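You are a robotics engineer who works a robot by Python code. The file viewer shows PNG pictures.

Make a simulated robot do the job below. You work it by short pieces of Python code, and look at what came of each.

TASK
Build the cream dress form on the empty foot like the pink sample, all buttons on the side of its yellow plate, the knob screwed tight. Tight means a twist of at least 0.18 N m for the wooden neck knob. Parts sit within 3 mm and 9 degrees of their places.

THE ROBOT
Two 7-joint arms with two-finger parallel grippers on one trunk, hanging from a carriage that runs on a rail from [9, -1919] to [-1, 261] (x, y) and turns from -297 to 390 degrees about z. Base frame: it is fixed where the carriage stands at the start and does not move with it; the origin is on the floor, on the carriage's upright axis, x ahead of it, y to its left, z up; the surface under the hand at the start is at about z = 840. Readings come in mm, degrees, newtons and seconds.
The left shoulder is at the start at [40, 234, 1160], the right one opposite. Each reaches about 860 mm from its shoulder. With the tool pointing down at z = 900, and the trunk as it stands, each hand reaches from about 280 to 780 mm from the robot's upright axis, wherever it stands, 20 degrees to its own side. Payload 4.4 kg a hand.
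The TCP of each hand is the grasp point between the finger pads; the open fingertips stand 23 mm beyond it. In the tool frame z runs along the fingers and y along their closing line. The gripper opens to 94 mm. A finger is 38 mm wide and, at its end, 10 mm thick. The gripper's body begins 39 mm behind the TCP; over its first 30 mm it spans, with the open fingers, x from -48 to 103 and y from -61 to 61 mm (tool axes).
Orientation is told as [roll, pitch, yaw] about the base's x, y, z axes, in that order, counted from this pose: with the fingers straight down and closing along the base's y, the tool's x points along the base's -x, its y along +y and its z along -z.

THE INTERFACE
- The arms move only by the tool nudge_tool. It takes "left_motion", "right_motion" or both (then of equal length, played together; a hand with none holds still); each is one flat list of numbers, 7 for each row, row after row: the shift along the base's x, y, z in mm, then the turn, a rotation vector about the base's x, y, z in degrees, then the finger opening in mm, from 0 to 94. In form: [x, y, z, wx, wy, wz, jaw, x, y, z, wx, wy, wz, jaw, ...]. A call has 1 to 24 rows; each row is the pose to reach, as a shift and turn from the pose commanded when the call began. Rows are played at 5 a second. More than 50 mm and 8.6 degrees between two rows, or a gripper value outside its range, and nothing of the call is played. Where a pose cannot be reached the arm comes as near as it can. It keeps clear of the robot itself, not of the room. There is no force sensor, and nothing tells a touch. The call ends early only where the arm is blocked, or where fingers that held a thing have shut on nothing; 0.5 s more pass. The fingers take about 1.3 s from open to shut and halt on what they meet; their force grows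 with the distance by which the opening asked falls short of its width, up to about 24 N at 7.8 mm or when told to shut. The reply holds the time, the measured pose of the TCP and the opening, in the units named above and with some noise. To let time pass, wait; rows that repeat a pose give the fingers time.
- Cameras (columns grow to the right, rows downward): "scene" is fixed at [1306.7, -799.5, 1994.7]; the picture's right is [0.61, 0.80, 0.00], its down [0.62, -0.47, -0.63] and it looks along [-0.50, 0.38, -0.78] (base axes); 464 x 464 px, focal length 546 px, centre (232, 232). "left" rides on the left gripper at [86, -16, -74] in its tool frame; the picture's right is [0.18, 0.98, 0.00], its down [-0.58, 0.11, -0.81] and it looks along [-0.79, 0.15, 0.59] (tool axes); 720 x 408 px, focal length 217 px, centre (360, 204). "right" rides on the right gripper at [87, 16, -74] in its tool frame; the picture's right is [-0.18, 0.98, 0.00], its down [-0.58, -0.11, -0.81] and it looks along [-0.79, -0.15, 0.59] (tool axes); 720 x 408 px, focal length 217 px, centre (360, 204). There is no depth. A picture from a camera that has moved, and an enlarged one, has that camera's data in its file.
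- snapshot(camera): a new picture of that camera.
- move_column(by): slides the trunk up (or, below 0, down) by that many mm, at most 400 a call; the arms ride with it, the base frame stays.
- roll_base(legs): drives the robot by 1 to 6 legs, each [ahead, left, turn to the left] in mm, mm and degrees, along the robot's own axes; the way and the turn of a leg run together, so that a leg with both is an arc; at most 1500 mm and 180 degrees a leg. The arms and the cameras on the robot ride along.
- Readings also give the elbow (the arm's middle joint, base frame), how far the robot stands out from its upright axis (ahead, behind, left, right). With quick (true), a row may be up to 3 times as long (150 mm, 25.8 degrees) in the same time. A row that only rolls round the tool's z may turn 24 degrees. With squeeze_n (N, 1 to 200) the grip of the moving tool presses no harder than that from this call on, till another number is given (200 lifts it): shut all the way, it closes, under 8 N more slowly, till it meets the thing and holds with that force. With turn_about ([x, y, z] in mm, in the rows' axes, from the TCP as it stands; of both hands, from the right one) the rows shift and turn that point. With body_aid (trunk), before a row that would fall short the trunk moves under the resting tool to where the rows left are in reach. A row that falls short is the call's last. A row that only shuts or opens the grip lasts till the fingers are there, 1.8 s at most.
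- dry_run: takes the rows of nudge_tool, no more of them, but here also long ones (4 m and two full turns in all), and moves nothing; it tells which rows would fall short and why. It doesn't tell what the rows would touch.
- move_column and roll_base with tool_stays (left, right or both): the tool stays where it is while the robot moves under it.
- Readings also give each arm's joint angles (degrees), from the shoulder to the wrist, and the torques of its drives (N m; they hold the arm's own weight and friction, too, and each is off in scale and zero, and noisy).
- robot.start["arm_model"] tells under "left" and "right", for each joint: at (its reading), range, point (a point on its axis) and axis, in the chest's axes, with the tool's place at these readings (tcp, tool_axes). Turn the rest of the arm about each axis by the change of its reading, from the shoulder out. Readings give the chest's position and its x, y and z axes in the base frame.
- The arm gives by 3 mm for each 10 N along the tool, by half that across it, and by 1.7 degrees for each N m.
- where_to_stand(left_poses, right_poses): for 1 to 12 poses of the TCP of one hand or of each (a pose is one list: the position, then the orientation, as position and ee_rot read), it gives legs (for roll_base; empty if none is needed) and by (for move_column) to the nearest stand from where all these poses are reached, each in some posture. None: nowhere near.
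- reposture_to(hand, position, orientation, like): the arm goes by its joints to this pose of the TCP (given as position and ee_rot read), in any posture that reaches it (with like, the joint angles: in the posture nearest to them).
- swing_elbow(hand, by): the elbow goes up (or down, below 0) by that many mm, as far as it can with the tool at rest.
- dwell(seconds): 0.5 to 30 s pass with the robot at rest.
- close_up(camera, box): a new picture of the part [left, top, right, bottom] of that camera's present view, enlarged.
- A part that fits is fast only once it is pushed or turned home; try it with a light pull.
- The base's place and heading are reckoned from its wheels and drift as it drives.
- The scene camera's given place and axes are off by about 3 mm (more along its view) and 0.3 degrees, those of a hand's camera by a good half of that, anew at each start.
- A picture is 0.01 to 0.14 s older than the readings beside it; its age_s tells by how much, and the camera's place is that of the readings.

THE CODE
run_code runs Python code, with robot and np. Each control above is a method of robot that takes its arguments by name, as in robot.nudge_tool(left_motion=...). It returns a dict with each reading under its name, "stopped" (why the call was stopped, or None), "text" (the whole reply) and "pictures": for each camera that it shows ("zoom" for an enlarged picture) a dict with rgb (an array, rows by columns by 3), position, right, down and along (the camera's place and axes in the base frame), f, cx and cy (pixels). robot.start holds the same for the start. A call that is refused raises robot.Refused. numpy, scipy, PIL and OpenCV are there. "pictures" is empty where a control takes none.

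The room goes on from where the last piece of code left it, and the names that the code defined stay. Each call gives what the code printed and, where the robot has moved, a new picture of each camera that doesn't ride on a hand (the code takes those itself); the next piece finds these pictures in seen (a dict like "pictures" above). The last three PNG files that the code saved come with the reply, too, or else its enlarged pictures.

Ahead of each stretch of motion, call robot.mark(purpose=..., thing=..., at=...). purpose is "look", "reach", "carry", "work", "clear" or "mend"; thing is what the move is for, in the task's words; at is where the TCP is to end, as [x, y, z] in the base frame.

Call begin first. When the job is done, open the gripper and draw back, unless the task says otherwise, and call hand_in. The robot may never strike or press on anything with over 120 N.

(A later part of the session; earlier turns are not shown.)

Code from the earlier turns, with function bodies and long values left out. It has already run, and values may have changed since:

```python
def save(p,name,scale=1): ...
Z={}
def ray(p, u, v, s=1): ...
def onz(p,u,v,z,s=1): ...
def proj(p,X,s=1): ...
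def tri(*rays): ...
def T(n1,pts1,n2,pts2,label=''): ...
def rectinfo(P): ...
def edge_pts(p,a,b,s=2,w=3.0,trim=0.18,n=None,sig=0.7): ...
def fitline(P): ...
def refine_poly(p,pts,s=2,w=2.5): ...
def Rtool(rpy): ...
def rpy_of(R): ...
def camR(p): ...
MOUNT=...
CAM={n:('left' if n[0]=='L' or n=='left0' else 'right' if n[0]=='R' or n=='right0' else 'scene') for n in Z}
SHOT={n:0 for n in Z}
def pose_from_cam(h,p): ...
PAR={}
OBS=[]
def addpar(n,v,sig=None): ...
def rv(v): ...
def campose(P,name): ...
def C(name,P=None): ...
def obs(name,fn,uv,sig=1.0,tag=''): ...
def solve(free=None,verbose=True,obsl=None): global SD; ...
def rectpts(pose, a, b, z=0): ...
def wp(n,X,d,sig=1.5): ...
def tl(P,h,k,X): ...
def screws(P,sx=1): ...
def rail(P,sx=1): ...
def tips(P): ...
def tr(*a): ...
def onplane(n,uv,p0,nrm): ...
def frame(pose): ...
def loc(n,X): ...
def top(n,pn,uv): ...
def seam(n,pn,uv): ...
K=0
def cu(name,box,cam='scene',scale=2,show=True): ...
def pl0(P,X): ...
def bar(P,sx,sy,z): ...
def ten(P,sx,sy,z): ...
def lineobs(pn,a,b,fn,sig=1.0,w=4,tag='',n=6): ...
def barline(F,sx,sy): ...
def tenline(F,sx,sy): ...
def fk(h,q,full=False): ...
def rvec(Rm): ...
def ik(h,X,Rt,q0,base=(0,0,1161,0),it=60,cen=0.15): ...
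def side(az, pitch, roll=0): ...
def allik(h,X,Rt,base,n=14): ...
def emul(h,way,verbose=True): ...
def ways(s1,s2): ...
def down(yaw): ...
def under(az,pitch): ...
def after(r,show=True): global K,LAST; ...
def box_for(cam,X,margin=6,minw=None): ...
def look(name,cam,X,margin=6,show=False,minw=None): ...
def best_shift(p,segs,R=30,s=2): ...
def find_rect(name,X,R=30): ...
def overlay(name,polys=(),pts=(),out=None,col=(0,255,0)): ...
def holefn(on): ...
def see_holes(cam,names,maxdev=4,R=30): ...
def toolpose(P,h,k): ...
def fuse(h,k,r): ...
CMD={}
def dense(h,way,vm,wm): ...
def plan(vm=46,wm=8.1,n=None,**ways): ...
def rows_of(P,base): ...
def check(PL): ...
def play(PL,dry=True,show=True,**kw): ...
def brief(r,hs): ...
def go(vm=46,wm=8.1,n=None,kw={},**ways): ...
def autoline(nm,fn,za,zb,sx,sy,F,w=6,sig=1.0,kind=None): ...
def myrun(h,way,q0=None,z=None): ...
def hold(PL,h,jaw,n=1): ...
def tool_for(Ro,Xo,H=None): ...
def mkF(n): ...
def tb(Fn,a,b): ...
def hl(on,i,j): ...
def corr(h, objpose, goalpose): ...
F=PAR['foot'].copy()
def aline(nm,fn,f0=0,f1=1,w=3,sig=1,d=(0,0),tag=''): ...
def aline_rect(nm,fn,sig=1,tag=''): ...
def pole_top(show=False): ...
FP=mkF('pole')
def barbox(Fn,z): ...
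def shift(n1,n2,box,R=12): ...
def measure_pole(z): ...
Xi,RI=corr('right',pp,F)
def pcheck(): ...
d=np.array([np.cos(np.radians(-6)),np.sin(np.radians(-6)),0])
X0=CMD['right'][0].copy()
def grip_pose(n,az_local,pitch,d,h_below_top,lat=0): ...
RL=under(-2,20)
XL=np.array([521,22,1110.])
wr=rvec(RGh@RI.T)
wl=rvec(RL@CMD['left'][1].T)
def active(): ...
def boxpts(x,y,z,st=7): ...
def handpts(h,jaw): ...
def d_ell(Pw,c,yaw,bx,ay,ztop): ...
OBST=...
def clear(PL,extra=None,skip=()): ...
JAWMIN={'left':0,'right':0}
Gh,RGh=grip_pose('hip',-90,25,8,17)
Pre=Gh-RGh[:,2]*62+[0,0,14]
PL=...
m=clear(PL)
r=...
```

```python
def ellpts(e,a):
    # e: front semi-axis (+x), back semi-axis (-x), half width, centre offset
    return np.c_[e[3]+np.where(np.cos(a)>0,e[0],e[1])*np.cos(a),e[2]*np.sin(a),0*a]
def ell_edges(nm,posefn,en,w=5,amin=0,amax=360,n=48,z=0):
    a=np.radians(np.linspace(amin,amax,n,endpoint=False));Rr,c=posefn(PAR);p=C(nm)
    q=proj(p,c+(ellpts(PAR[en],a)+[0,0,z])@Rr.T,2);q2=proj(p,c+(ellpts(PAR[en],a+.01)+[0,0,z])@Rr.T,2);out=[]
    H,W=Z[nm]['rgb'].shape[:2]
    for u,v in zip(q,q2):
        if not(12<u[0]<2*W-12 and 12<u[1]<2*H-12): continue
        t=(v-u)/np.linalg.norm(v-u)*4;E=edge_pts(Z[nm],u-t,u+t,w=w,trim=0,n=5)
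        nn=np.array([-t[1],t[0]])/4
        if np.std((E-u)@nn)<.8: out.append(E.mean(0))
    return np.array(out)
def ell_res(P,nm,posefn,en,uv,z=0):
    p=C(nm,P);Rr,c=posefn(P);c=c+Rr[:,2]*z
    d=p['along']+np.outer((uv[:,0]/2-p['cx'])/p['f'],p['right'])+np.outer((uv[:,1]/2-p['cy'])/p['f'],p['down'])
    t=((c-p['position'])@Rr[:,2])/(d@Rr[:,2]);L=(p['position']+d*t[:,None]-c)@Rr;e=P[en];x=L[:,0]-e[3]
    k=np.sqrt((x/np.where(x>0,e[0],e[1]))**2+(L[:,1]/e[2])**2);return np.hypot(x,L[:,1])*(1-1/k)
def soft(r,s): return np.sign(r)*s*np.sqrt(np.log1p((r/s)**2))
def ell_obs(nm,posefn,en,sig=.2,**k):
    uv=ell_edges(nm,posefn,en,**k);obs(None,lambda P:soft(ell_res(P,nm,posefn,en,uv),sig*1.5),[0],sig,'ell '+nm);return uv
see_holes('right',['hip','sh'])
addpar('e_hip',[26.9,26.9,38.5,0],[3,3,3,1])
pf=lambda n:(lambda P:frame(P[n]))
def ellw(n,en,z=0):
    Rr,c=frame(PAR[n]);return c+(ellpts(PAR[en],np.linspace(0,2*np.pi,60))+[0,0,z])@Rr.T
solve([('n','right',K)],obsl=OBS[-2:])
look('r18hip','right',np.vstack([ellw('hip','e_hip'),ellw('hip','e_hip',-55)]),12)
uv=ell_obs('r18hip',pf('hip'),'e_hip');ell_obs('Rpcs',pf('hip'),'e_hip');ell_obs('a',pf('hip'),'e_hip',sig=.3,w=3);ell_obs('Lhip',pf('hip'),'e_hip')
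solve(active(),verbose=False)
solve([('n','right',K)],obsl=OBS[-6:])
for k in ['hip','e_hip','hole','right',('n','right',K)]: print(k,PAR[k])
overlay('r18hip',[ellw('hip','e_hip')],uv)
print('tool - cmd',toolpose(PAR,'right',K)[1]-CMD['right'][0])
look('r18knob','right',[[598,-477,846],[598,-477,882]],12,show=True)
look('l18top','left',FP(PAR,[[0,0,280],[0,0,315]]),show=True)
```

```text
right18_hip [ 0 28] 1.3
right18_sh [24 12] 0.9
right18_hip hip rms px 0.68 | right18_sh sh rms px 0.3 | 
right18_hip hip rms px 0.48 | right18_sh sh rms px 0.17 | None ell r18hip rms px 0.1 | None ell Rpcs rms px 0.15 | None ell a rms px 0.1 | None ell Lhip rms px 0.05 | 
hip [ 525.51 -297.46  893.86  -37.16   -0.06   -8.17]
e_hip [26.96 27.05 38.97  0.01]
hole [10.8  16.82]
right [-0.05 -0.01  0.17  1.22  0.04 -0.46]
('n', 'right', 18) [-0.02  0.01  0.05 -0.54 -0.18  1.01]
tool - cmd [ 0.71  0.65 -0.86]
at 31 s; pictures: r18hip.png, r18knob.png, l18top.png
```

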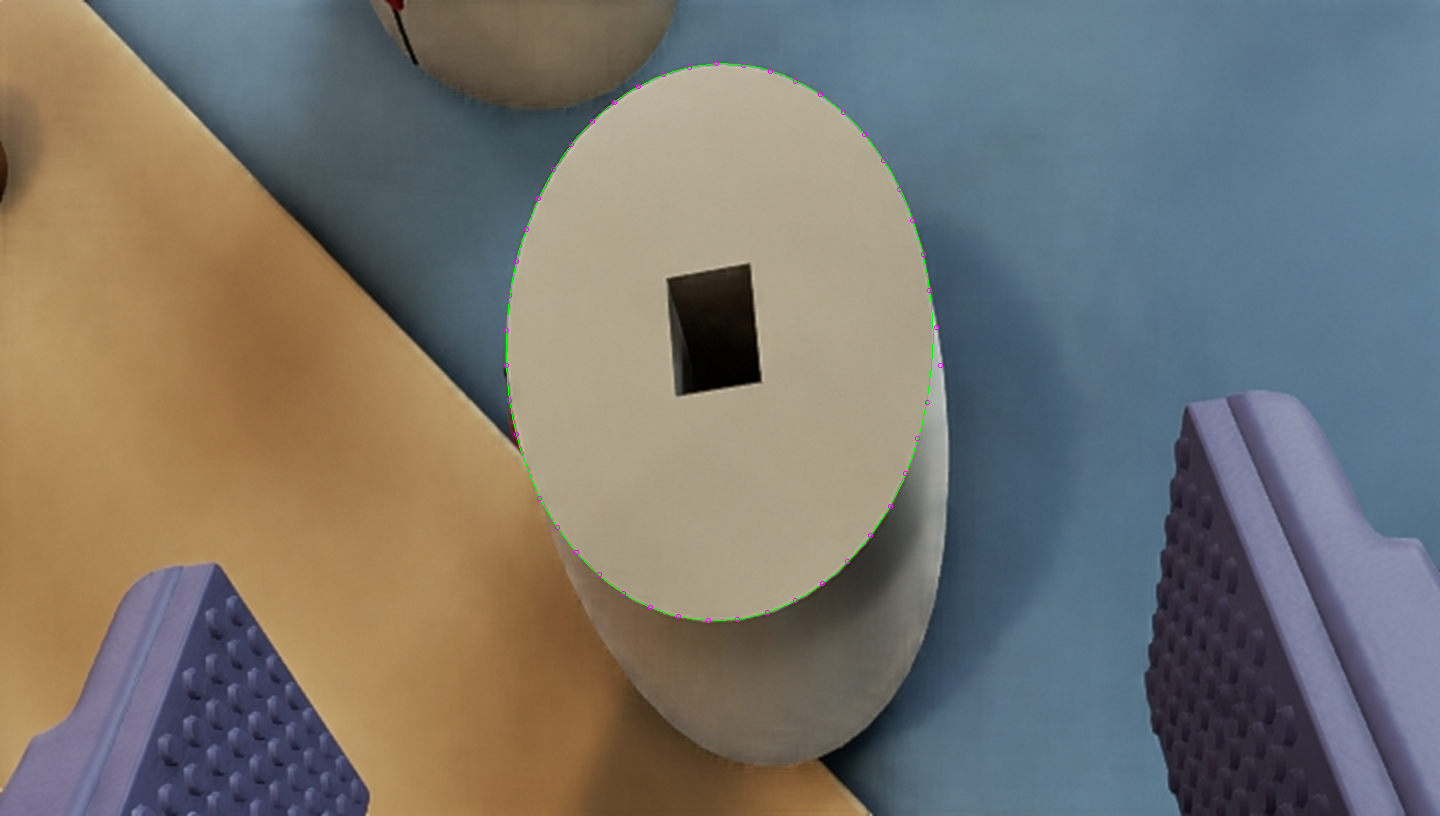

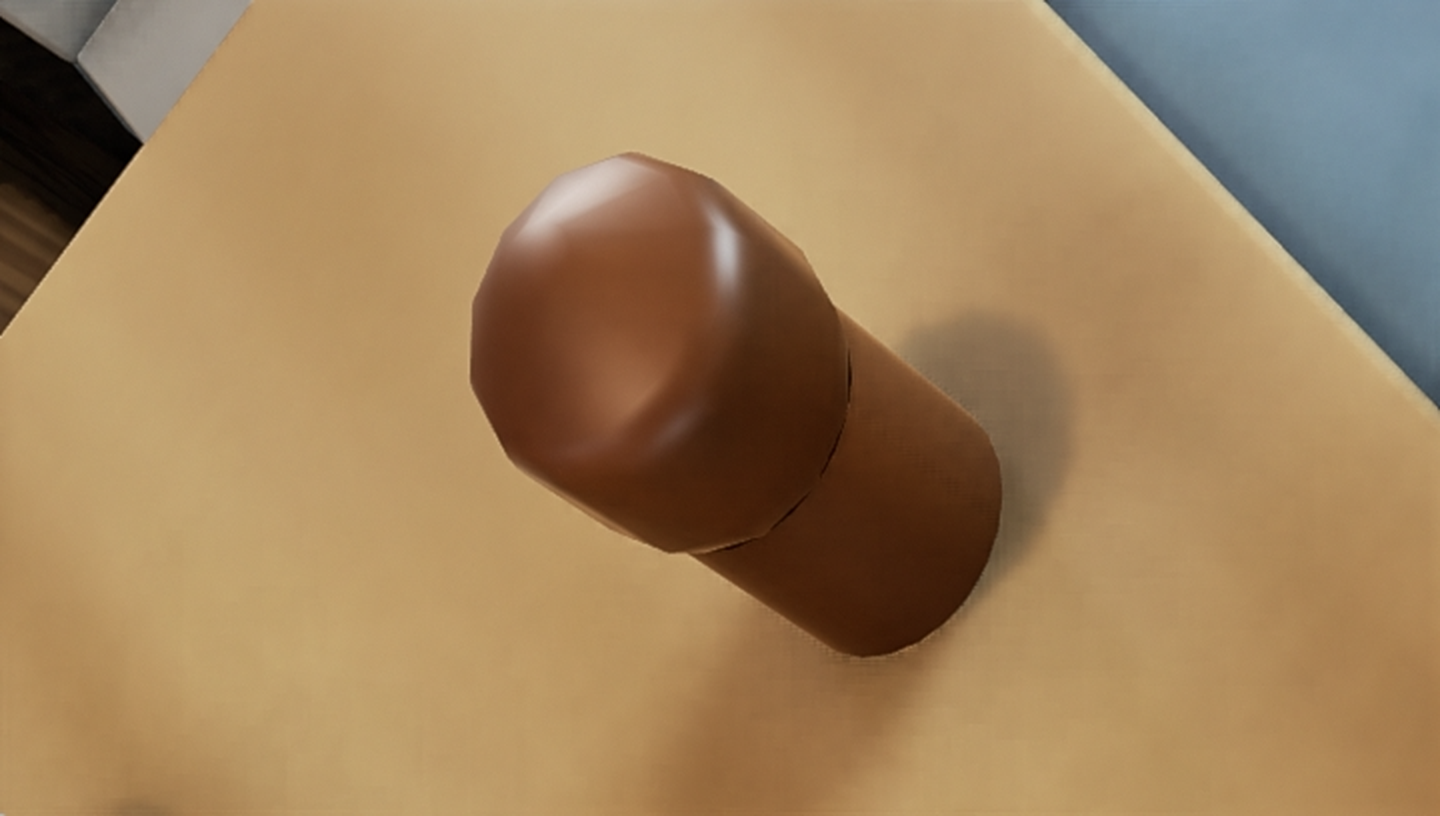

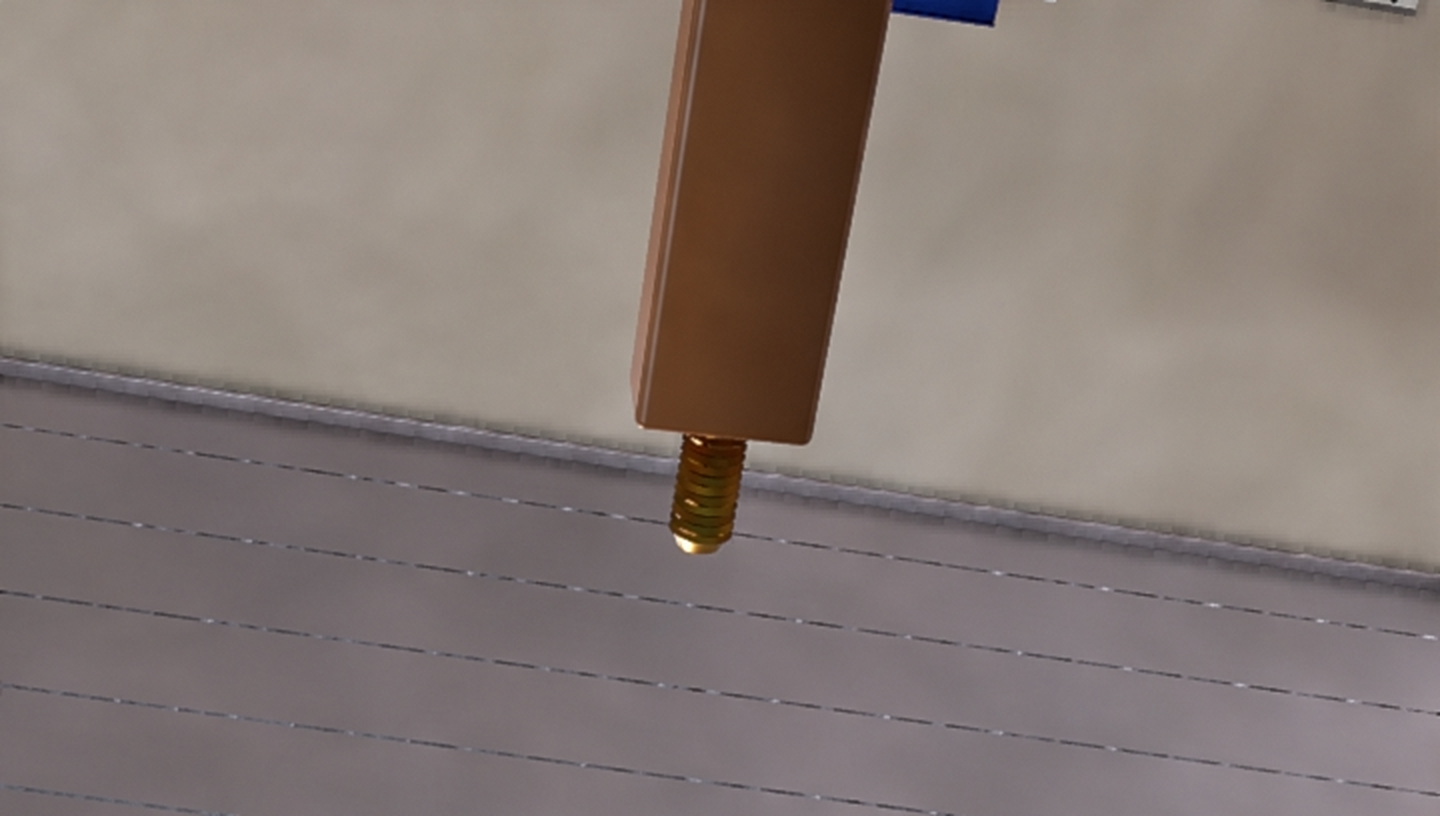

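```python
seam('hip','r18hip',[(940,360),(946,410),(948,470),(945,530)])
def topline(Fn,a,b): return lambda P:Fn(P,[bar(P,*a,P['psz'][4]),bar(P,*b,P['psz'][4])])
lineobs('l18top',(681,5),(631,380),barline(FP,1,-1),1.5);lineobs('l18top',(889,20),(812,436),barline(FP,-1,1),1.5);lineobs('l18top',(640,428),(808,445),topline(FP,(-1,-1),(-1,1)),1.5,w=2)
def resync(h):
    Rt,t=toolpose(PAR,h,K);CMD[h][0]=t;CMD[h][1]=rv(rvec(Rt@CMD[h][1].T)*.6)@CMD[h][1]
resync('right')
Gh,RGh=grip_pose('hip',-90,25,8,17,-1.6)
PL=plan(vm=28,right=[(Gh-RGh[:,2]*15+[0,0,2],RGh,88),(Gh,RGh,80)])
clear(PL,skip=['hip'])
hold(PL,'right',80);hold(PL,'right',0)
r=play(PL)
addpar('hip2',PAR['hip'],[5,5,5,5,5,5])
look('r19hip','right',np.vstack([ellw('hip','e_hip')]),12);overlay('r19hip',[ellw('hip','e_hip'),holefn('hip')(PAR)])
look('s19hip','scene',Gh);overlay('s19hip',[ellw('hip','e_hip'),holefn('hip')(PAR)])
```

```text
hip seam 
[[-28.42 -29.48 -30.16 -30.11]
 [-14.43 -26.73 -43.84 -64.29]]
rows 4 clearances {('right', 'table'): (4, 3)}
K 19 t 32.7 right at [ 531.37 -289.6   877.32] err [-0.08  0.53 -0.21] rot err [-0.15 -0.21 -0.11] jaw 57.9 
   q [54.3, 44.4, -106.9, 65.7, 85.6, -102.1, 12.5] tau [17.31, 4.27, 6.75, 0.43, 0.1, -1.07, 0.01] elbow [487.3, -350.9, 1203.6] chest z 1379.4
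at 33 s; pictures: scene, r19hip.png, s19hip.png
```

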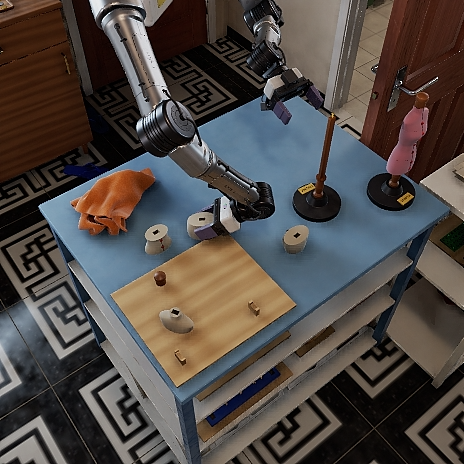

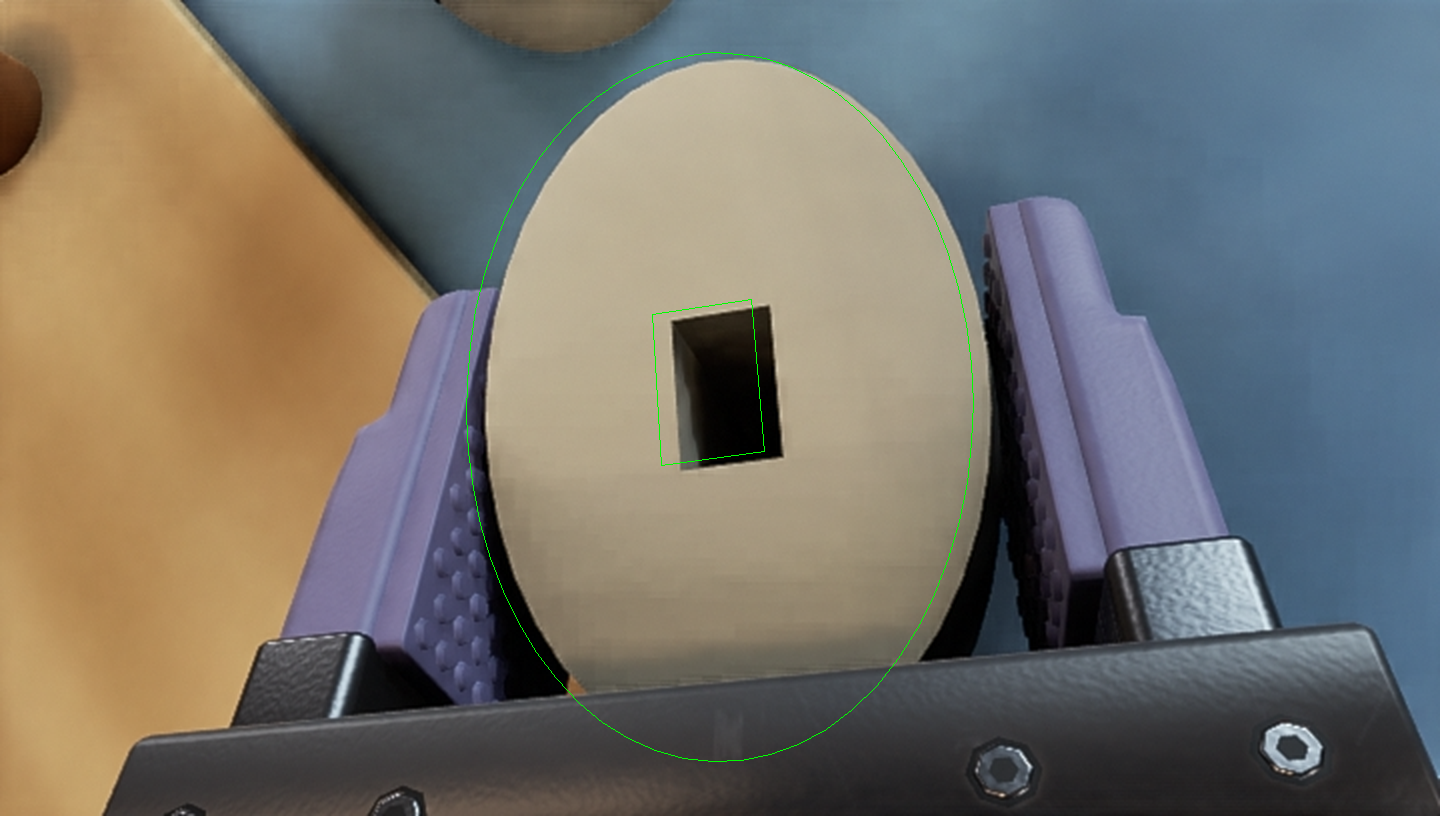

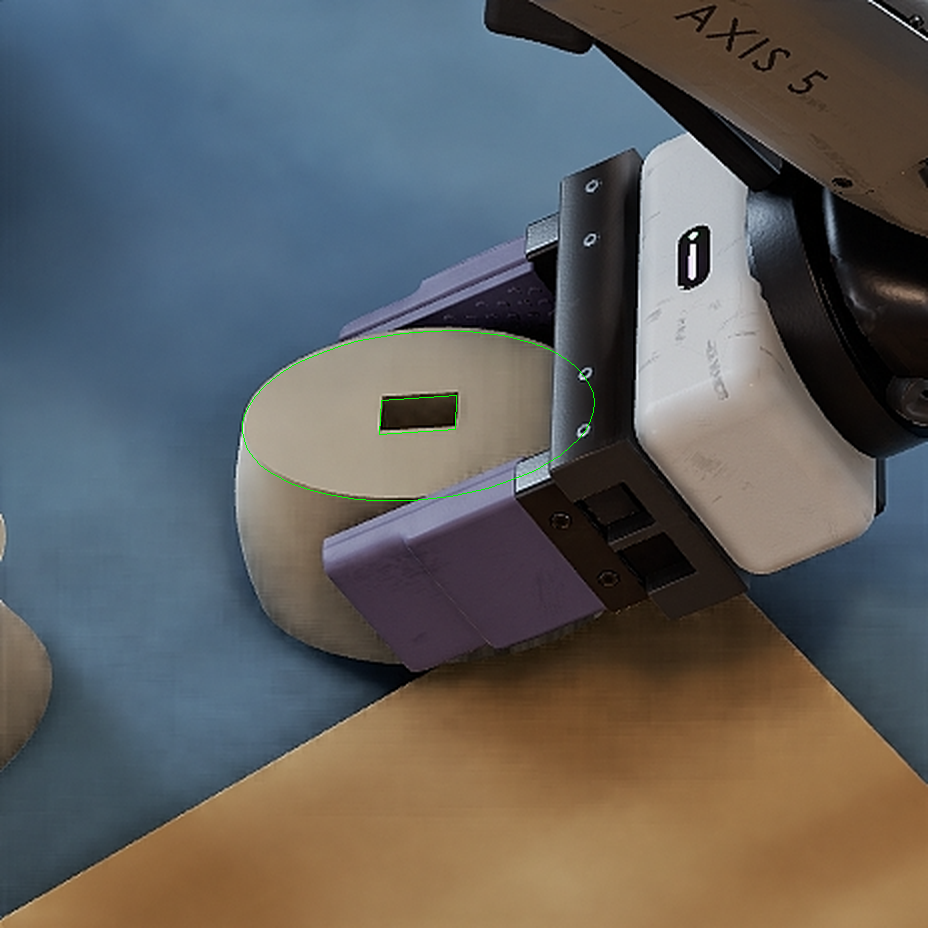

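```python
PAR.pop('hip2',None)
def start_hold(n):
    Rt,t=toolpose(PAR,'right',K);Rr,c=frame(PAR[n]);return (Rt.T@Rr,Rt.T@(c-t))
def heldfn(H,dn,k):
    def f(P):
        Rt,t=toolpose(P,'right',k);d=P[dn];return Rt@H[0]@rv(d[:3]),t+Rt@(H[1]+H[0]@d[3:])
    return f
def rectof(pfn,z=0,sz='hole'):
    def f(P):
        Rr,c=pfn(P);a,b=P[sz];zz=z(P) if callable(z) else z
        return c+np.array([[-a/2,-b/2,zz],[-a/2,b/2,zz],[a/2,b/2,zz],[a/2,-b/2,zz]])@Rr.T
    return f
def ellof(pfn,en,z=0):
    Rr,c=pfn(PAR);return c+(ellpts(PAR[en],np.linspace(0,2*np.pi,60))+[0,0,z])@Rr.T
def in_hand(H,en,azl,arc=125):
    dn=f'd{K}';addpar(dn,np.zeros(6),[3,3,3,3,3,3]);pfn=heldfn(H,dn,K);nm=f'r{K}held'
    look(nm,'right',ellof(pfn,en),12);n0=len(OBS)
    q,d,dev=find_rect(nm,rectof(pfn)(PAR),30);print(nm,d,round(dev,1));obs(nm,rectof(pfn),q,.8,'hole')
    solve([dn],False,OBS[n0:])
    for w in (7,3):
        del OBS[n0+1:];uv=ell_obs(nm,pfn,en,amin=azl-arc,amax=azl+arc,w=w);solve([dn],w==3,OBS[n0:])
    print('delta',PAR[dn],SD[dn]);overlay(nm,[ellof(pfn,en),rectof(pfn)(PAR)],uv)
    return dn,pfn,n0
def newhold(H,dn): d=PAR[dn];return (H[0]@rv(d[:3]),H[1]+H[0]@d[3:])
obs('s19hip',lambda P:tl(P,'right',19,screws(P)),[(583.5,430.5),(586,374),(590.5,240),(592,186)],1,'scr')
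H0=start_hold('hip');dn,pfn,n0=in_hand(H0,'e_hip',-90)
aline_rect('s19hip',rectof(pfn),.8,'hole');ell_obs('s19hip',pfn,'e_hip',sig=.3,w=3,amin=-215,amax=-10)
solve([dn,('n','right',K)],True,OBS[n0-1:]);print(PAR[dn],SD[dn],PAR[('n','right',K)])
HH=newhold(H0,dn);print('tool-cmd',toolpose(PAR,'right',K)[1]-CMD['right'][0])
def piece_pts(H,bx,ay,hh):
    a=np.linspace(0,2*np.pi,30);return H[1]+np.vstack([np.c_[bx*np.cos(a)*k,ay*np.sin(a)*k,z+0*a] for z,k in [(0,1),(-hh/2,1),(-hh,1),(-hh,.6)]])@H[0].T
PT=FP(PAR,[0,0,PAR['psz'][4]]);print('pole top',PT)
Rg=rv([0,0,-5.5+180]);Xt,RT=tool_for(Rg,PT+[0,0,51],HH);print(Xt,RT[:,2])
JAWMIN['right']=58;X0,R0h=CMD['right'][:2]
PL=plan(right=[(X0+[6,4,45],R0h,0),([590,-290,1010],side(-95,25)),([700,-245,1110],side(-40,25)),([715,-110,1200],side(20,25)),(Xt+[25,-25,32],side(68,25)),(Xt+[0,0,21],RT)])
clear(PL,piece_pts(HH,31,44,51),skip=['hip']);print(check(PL));myrun('right',PL['right'])
```

```text
r19held [18  6] 0.4
r19held hole rms px 0.21 | None ell r19held rms px 0.03 | 
delta [-0.02  0.19 -0.11 -1.69  0.48 -0.92] [0.19 0.31 0.19 0.04 0.07 0.15]
s19hip hole [-2 -2] 0.9
s19hip scr rms px 0.47 | r19held hole rms px 0.21 | None ell r19held rms px 0.04 | s19hip hole rms px 0.47 | None ell s19hip rms px 0.13 | 
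[-0.    0.28 -0.12 -1.7   0.51 -0.86] [0.12 0.14 0.14 0.03 0.05 0.09] [ 0.01  0.02 -0.01 -0.42 -0.39  0.29]
tool-cmd [-0.51  0.14  0.09]
pole top [ 636.43   17.74 1151.49]
[ 635.92    9.9  1186.15] [ 0.08  0.9  -0.42]
rows 29 clearances {('right', 'pole'): (11, 27), ('right', 'table'): (8, 0)}
right hand would fall short: row 21, 22, 23 (row 21: joint 3, 6 at its end (1 is at the shoulder); short by 12.0 mm and 200.0 degrees; another posture of the arm reaches the last pose; with body_aid the robot looks for a place from which the rows are in reach)
   [ 553. -287.  962.] [  66.   50. -112.   80.   82. -110.    9.] m 5 e 0 elb [ 505. -370. 1260.] wr [ 610. -155. 1037.]
   [ 595. -290. 1016.] [  77.   51. -121.   89.   69. -113.   -9.] m 2 e 0 elb [ 517. -370. 1305.] wr [ 601. -143. 1085.]
   [ 653. -276. 1063.] [  85.   53. -125.   95.   50. -109.  -27.] m 6 e 0 elb [ 520. -380. 1339.] wr [ 598. -140. 1131.]
   [ 697. -250. 1103.] [  88.   58. -122.  101.   31. -101.  -45.] m 14 e 0 elb [ 512. -408. 1353.] wr [ 592. -148. 1172.]
   [ 708. -209. 1145.] [  87.   64. -114.  110.   16.  -89.  -63.] m 26 e 0 elb [ 497. -443. 1357.] wr [ 570. -158. 1214.]
   [ 714. -148. 1184.] [  86.   67. -106.  113.   11.  -71.  -79.] m 31 e 0 elb [ 489. -458. 1357.] wr [ 567. -158. 1253.]
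   [ 712.  -93. 1205.] [  84.   68. -101.  111.   13.  -48.  -93.] m 33 e 0 elb [ 486. -463. 1357.] wr [ 583. -162. 1273.]
   [ 684.  -44. 1216.] [  87.   67. -103.  109.   24.  -25. -112.] m 35 e 0 elb [ 489. -459. 1365.] wr [ 594. -160. 1284.]
   [ 649.   -2. 1215.] [ 108.   59. -131.  104.   42.    2. -129.] m 16 e 0 elb [ 506. -418. 1426.] wr [ 614. -145. 1283.]
   [ 636.   10. 1207.] [ 110.   55. -136.  102.   32.   11. -120.] m 11 e 0 elb [ 512. -398. 1438.] wr [ 622. -136. 1276.]
at 33 s; pictures: scene, r19held.png
```

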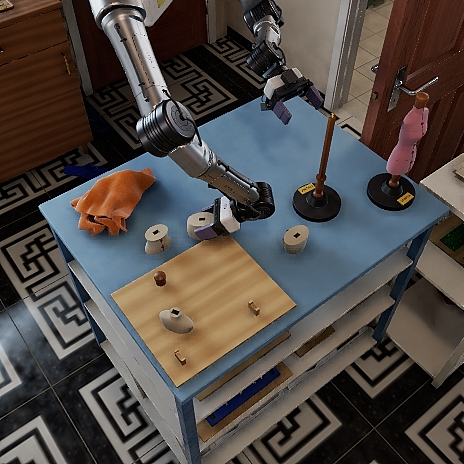

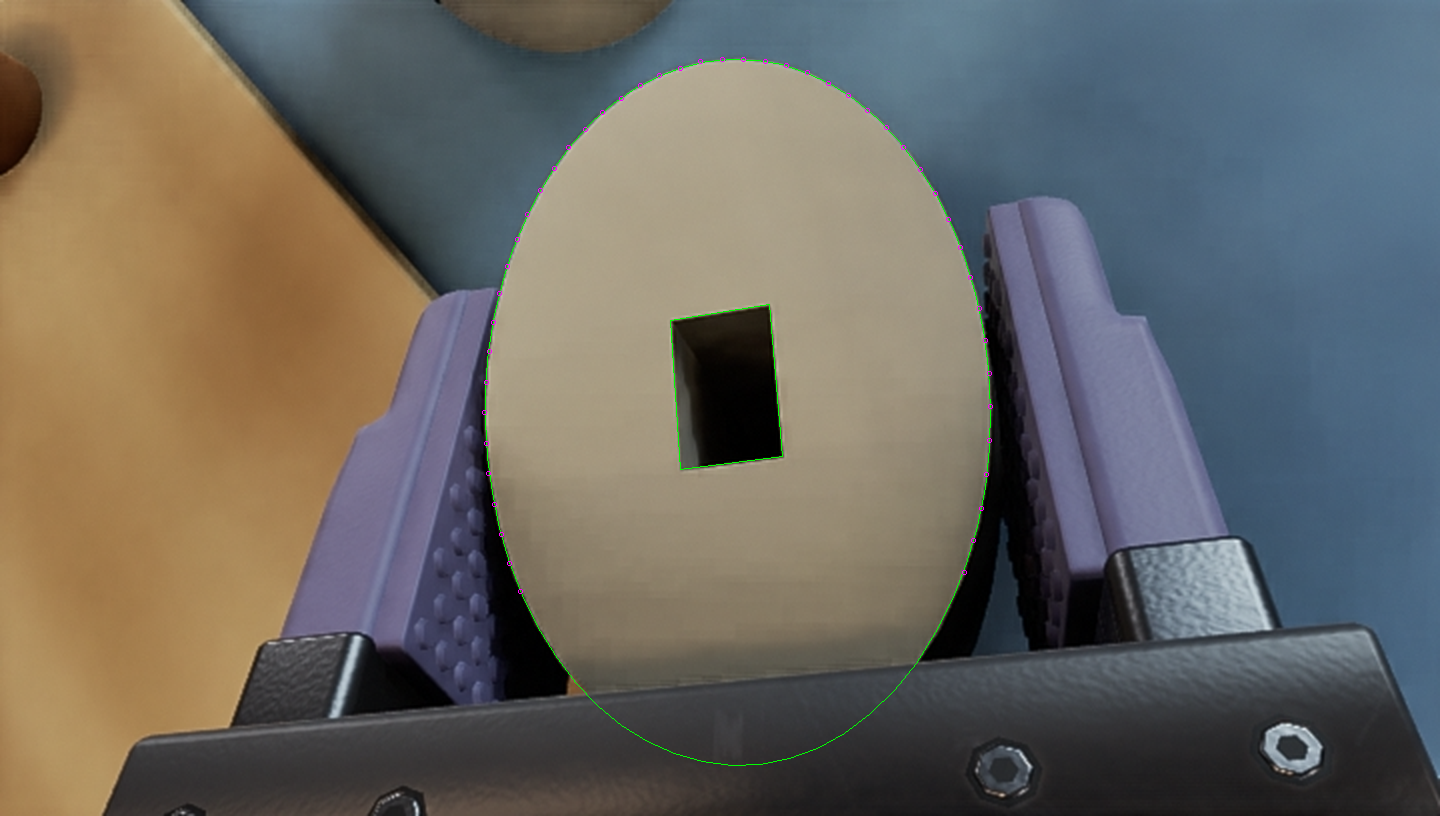

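```python
def rows_of(P,base):
    Rd=rv([0,0,-PAR['drift'][0]]);out=[];prev=np.zeros(3)
    for X,Rt,j in P:
        w=rvec(Rt@base[1].T);a=np.linalg.norm(w)
        if a>1e-6:
            w=min([w*(a+k*360)/a for k in(-2,-1,0,1)],key=lambda v:np.linalg.norm(v-prev))
        prev=w;out+=list(Rd@(X-base[0]))+list(Rd@w)+[min(94,max(0,j))]
    return [float(v) for v in out]
def play(PL,dry=True,show=True,**kw):
    N=len(next(iter(PL.values())))
    if dry:
        t=check(PL)
        if 'every row is in reach' not in t: print('DRY:',t);raise RuntimeError('dry run')
    nch=int(np.ceil(N/24));cuts=np.linspace(0,N,nch+1).round().astype(int)
    for a,b in zip(cuts,cuts[1:]):
        r=robot.nudge_tool(**{h+'_motion':rows_of(P[a:b],CMD[h]) for h,P in PL.items()},**kw)
        for h,P in PL.items(): CMD[h]=list(P[b-1])
        if r['stopped']: break
    after(r,False);brief(r,list(PL) if show else [])
    if r['stopped'] or 'short' in r['text']: print(r['text']);raise RuntimeError('stopped')
    return r
robot.mark(purpose='carry',thing='hip piece of the cream dress form',at=[float(v) for v in Xt-[0,0,201]])
PL=plan(right=[(X0+[6,4,45],R0h,0),([595,-290,1010],side(-95,25))])
m=clear(PL,piece_pts(HH,31,44,51),skip=['hip']);r=play(PL)
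dn,pfn,n0=in_hand(HH,'e_hip',-90);HH=newhold(HH,dn);del OBS[n0:];PAR.pop(dn)
Xt,RT=tool_for(Rg,PT+[0,0,51],HH)
PL=plan(vm=49,wm=8.45,right=[([690,-240,1110],side(-40,25)),([715,-110,1205],side(20,25)),(Xt+[25,-25,36],side(66,25)),(Xt+[0,0,21],RT)])
m=clear(PL,piece_pts(HH,31,44,51),skip=['hip']);print(check(PL))
```

```text
rows 7 clearances {('right', 'table'): (8, 0)}
K 20 t 34.5 right at [ 595.43 -289.84 1009.66] err [ 0.43  0.16 -0.34] rot err [-0.21 -0.24 -0.01] jaw 57.9 
   q [77.6, 49.6, -124.1, 86.6, 73.2, -111.0, -6.9] tau [18.85, 1.04, 8.06, 0.15, -0.2, -1.22, 0.0] elbow [520.2, -362.1, 1307.7] chest z 1379.0
r20held [0 0] 0.3
r20held hole rms px 0.15 | None ell r20held rms px 0.06 | 
delta [-0.01 -0.11  0.03 -0.01 -0.01 -0.06] [0.19 0.31 0.19 0.04 0.07 0.15]
rows 23 clearances {('right', 'pole'): (12, 21)}
every row is in reach
at 35 s; pictures: scene, r20held.png
```

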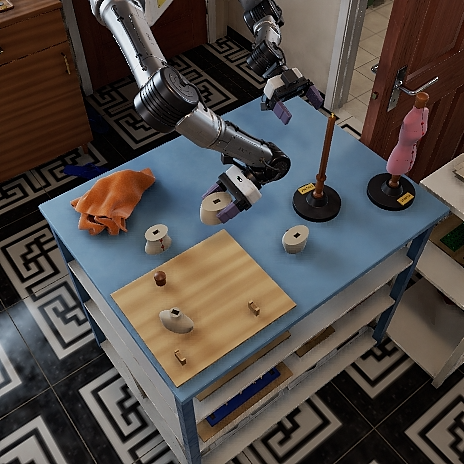

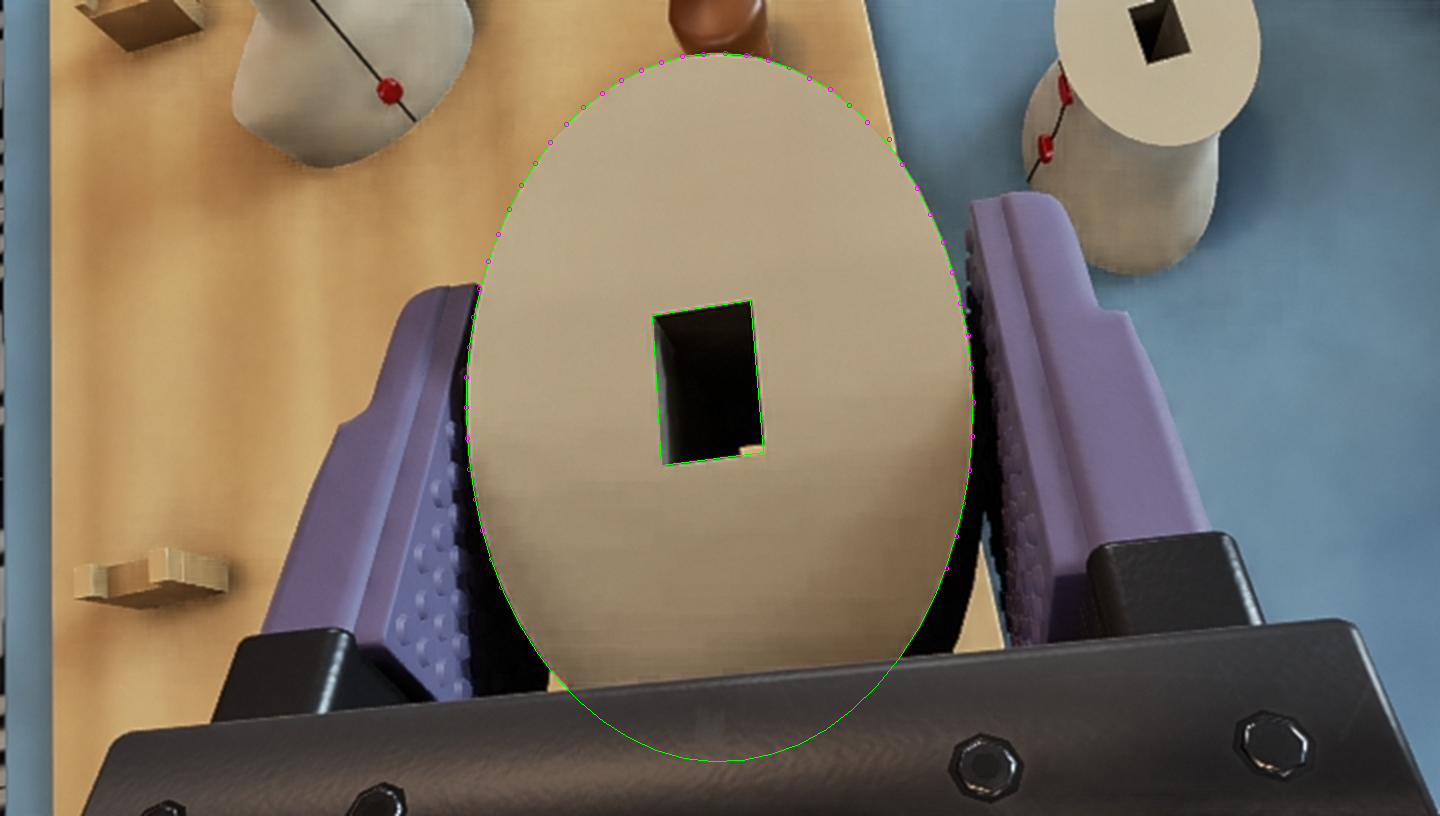

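```python
see_holes('right',['waist','sh'])
r=play(PL)
look(f'l{K}top','left',[PT+[0,0,12]],show=True);look(f's{K}top','scene',[PT+[0,0,35]],show=True)
save(Z[f'right{K}'],'r.png',2)
```

```text
right20_waist [-6  0] 0.6
right20_sh [-2  0] 0.6
K 21 t 39.6 right at [ 636.03    9.97 1208.31] err [0.09 0.08 1.1 ] rot err [-0.09 -0.03 -0.05] jaw 57.9 
   q [104.8, 57.8, -127.7, 101.7, 6.1, 9.9, -97.2] tau [19.51, -3.41, 13.81, 0.01, 0.41, 0.08, 0.05] elbow [509.2, -409.3, 1415.5] chest z 1379.1
at 40 s; pictures: scene, l21top.png, s21top.png, r.png
```

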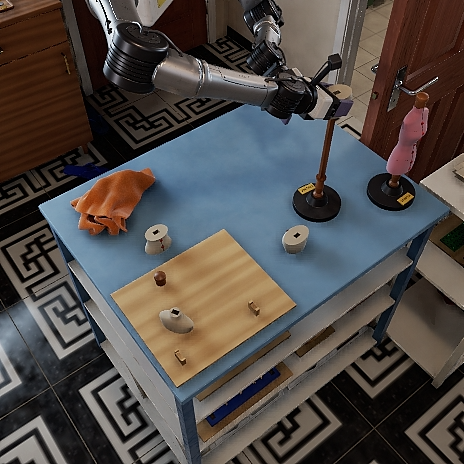

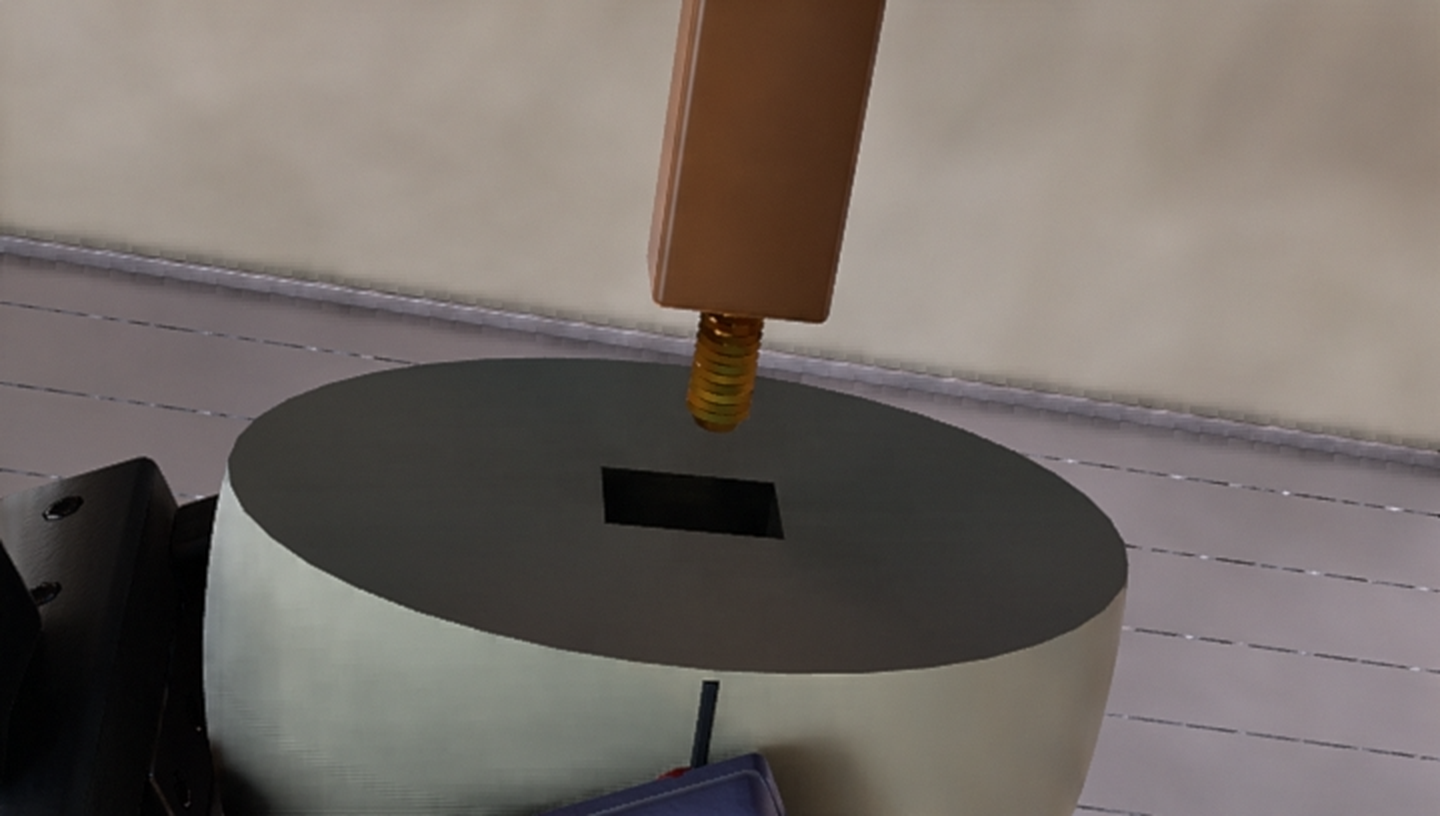

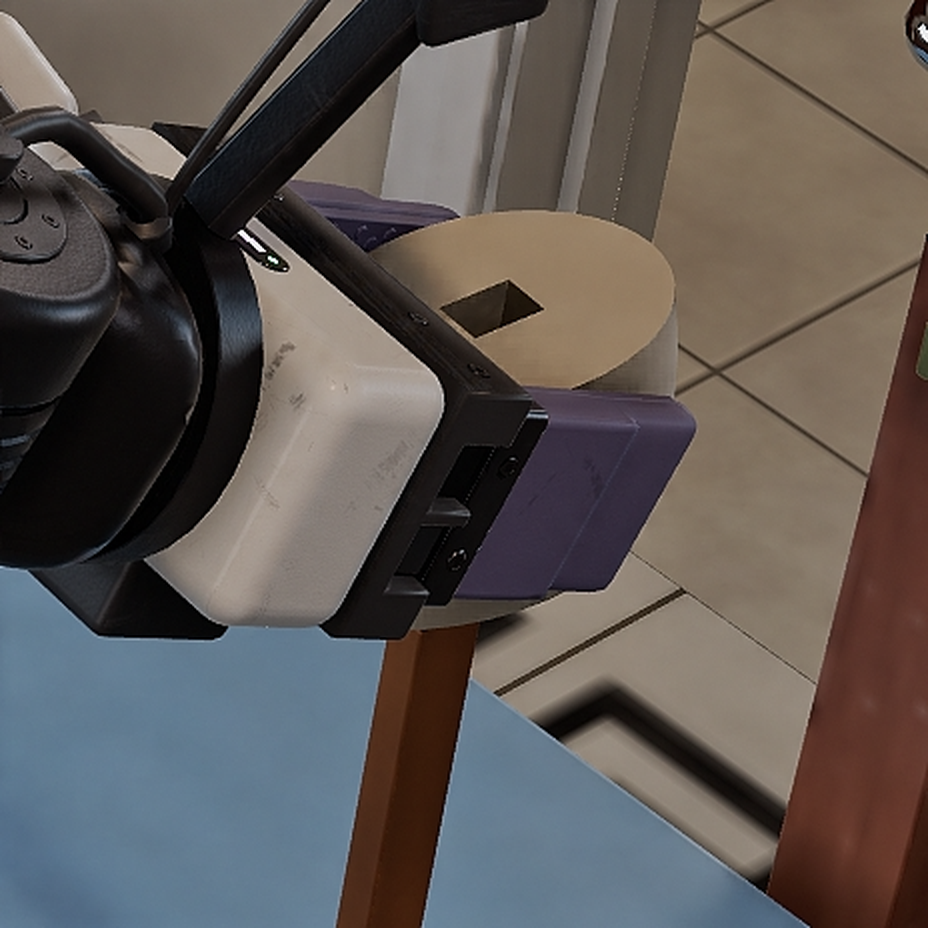

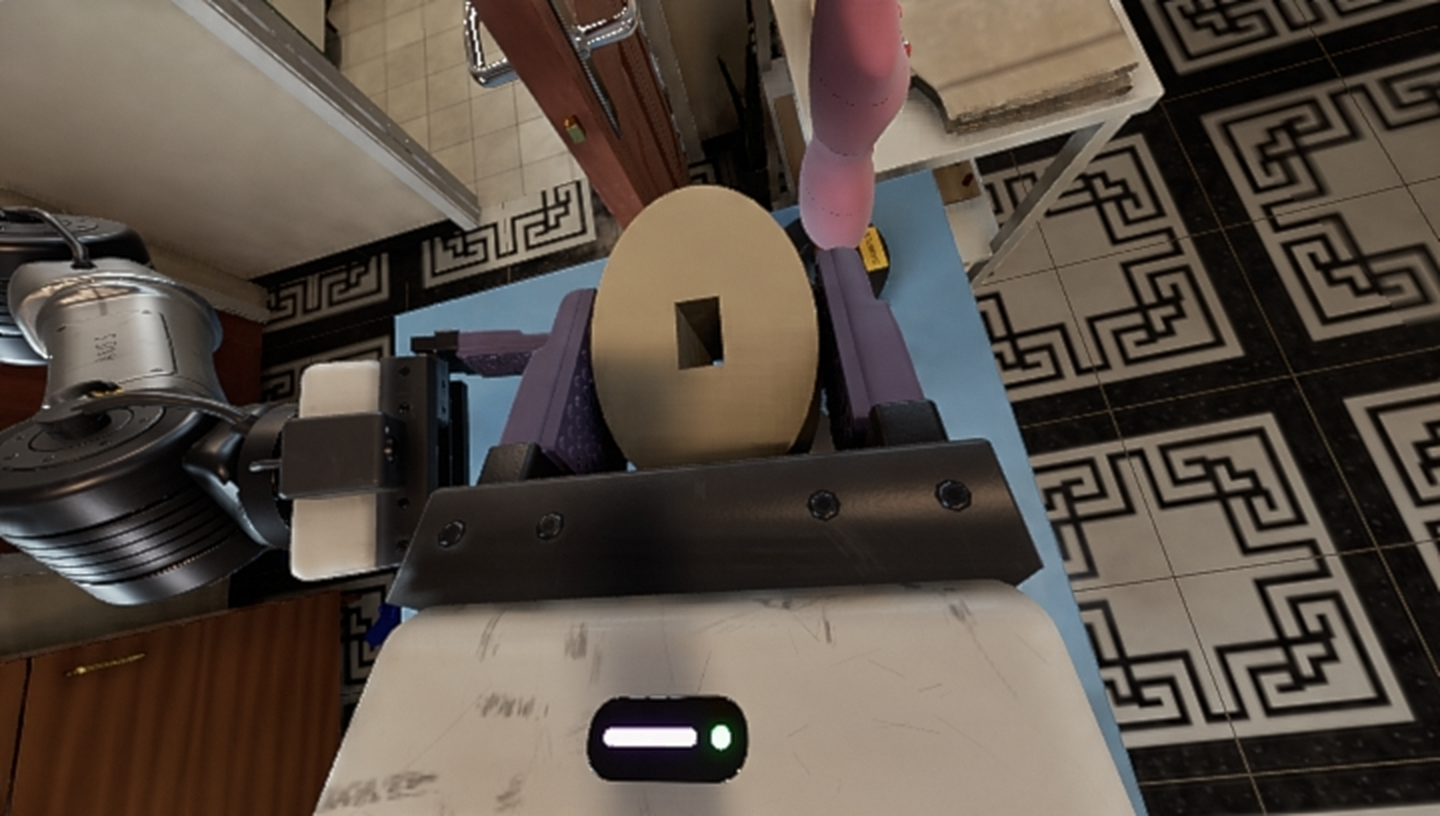

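```python
addpar('H_hip',[51.5],2)
def seg_of(nm,fn,a,b):
    q=proj(C(nm),fn(PAR),2);return (q[0]+(q[1]-q[0])*a,q[0]+(q[1]-q[0])*b)
def barseg(sx,sy,z0,z1): return lambda P:FP(P,[bar(P,sx,sy,z0),bar(P,sx,sy,z1)])
def lines_group(nm,ls,w,R,sig=1):
    d=best_shift(Z[nm],[seg_of(nm,*l) for l in ls],R);print(nm,'lines shift',d)
    for fn,a,b in ls: aline(nm,fn,a,b,w,sig,d)
    return d
def measure_over(H,en,Hn,azl,mouth='rect',arc=125,sarc=(-150,-20),keep=False,spole=(190,262),bR=20):
    dn,pfn,n0=in_hand(H,en,azl,arc);l,s=f'l{K}top',f's{K}top'
    look(l,'left',[PT+[0,0,8]]);look(s,'scene',[PT+[0,0,20]])
    d=lines_group(l,[(barseg(1,-1,268,296),0,1),(barseg(-1,1,268,296),0,1),(topline(FP,(-1,-1),(-1,1)),0,1)],3,16,1.2)
    solve([('n','left',K)],False,OBS[-3:])
    bot=rectof(pfn,lambda P:-P[Hn][0])
    if mouth=='rect':
        q,d,dev=find_rect(l,bot(PAR),bR);print('mouth',d,round(dev,1));obs(l,bot,q,1,'mouth')
    else:
        lines_group(l,[(lambda P:bot(P)[[2,3]],0.02,.3),(lambda P:bot(P)[[2,3]],0.7,.98),(lambda P:bot(P)[[2,1]],0.03,mouth),(lambda P:bot(P)[[3,0]],0.03,mouth)],2,5)
    q,d,dev=find_rect(s,rectof(pfn)(PAR),8);print('top hole',d,round(dev,1));obs(s,rectof(pfn),q,1 if dev<2.5 else 30,'hole')
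    solve([dn,('n','left',K),('n','right',K)],False,OBS[n0:])
    uv=ell_obs(s,pfn,en,sig=.3,w=2.5,amin=sarc[0],amax=sarc[1],n=24)
    if spole: lines_group(s,[(barseg(-1,-1,*spole),0,1),(barseg(1,1,*spole),0,1)],3,0)
    solve([dn,Hn,('n','left',K),('n','right',K)],True,OBS[n0:])
    overlay(l,[bot(PAR),barbox(FP,PAR['psz'][4])]);overlay(s,[rectof(pfn)(PAR),ellof(pfn,en)],uv)
    report(pfn,Hn);return dn,pfn,n0
def report(pfn,Hn):
    Rr,c=pfn(PAR);Rp_,_=frame(PAR['pole']);T=FP(PAR,[0,0,PAR['psz'][4]]);b=c-Rr[:,2]*PAR[Hn][0]
    print('H',PAR[Hn],'mouth - pole top (pole axes)',Rp_.T@(b-T),'rot',rvec(Rp_.T@Rr@rv([0,0,180])))
dn,pfn,n0=measure_over(HH,'e_hip','H_hip',-90)
import time;t0=time.time()
solve(active(),verbose=False);print(time.time()-t0);report(pfn,'H_hip')
for k in ['scene','left','right','drift','psz','hole','pole','waist','chest','sh',dn,('n','left',K),('n','right',K)]: print(k,PAR[k],SD[k])
```

```text
r21held [0 0] 0.4
r21held hole rms px 0.18 | None ell r21held rms px 0.04 | 
delta [-0.04  0.11  0.02 -0.    0.01 -0.14] [0.19 0.31 0.19 0.04 0.07 0.16]
l21top lines shift [-4  4]
mouth [-12   2] 1.1
top hole [-2  6] 0.4
s21top lines shift [0 0]
r21held hole rms px 0.18 | None ell r21held rms px 0.04 | l21top line rms px 0.52 | l21top line rms px 0.54 | l21top line rms px 0.53 | l21top mouth rms px 0.46 | s21top hole rms px 0.23 | None ell s21top rms px 0.12 | s21top line rms px 0.05 | s21top line rms px 0.37 | 
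H [50.33] mouth - pole top (pole axes) [ 0.77 -0.85 22.18] rot [-0.17 -0.11 -0.61]
4.185311317443848
H [50.35] mouth - pole top (pole axes) [ 0.75 -0.85 22.17] rot [-0.19 -0.08 -0.22]
scene [-0.22  0.19 -0.05  0.64 -0.41 -4.61] [0.05 0.05 0.05 1.29 1.18 1.27]
left [ 0.   -0.09 -0.12 -1.49 -1.35 -1.76] [0.05 0.04 0.04 0.08 0.22 0.22]
right [-0.07  0.    0.17  1.23  0.16 -0.61] [0.05 0.04 0.04 0.08 0.22 0.22]
drift [-0.03  0.07  0.06] [0.05 0.52 0.68]
psz [  9.12  15.73  13.13  19.31 297.52  25.43  96.49 311.51] [0.11 0.08 0.12 0.13 0.3  0.19 0.23 0.36]
hole [10.81 16.82] [0.03 0.03]
pole [636.58  18.27 854.2   -5.35   0.09  -0.05] [0.59 0.55 0.41 0.49 0.07 0.07]
waist [ 488.95 -417.57  894.46    1.88    0.      0.  ] [0.5  0.49 0.38 0.17 0.02 0.02]
chest [ 712.1  -127.76  884.53    6.51    0.      0.  ] [0.55 0.51 0.36 0.22 0.02 0.02]
sh [ 721.55 -511.78  902.49  -59.13    0.      0.  ] [0.61 0.58 0.4  0.15 0.02 0.02]
d21 [ 0.    0.09  0.   -0.04  0.17 -0.04] [0.14 0.21 0.16 0.06 0.23 0.22]
('n', 'left', 21) [ 0.    0.01  0.01 -0.13  0.3  -0.38] [0.06 0.06 0.06 0.5  0.28 0.34]
('n', 'right', 21) [-0.    0.   -0.    0.36 -0.67 -0.31] [0.06 0.06 0.06 0.33 0.36 0.34]
at 40 s; pictures: r21held.png, l21top.png, s21top.png
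```

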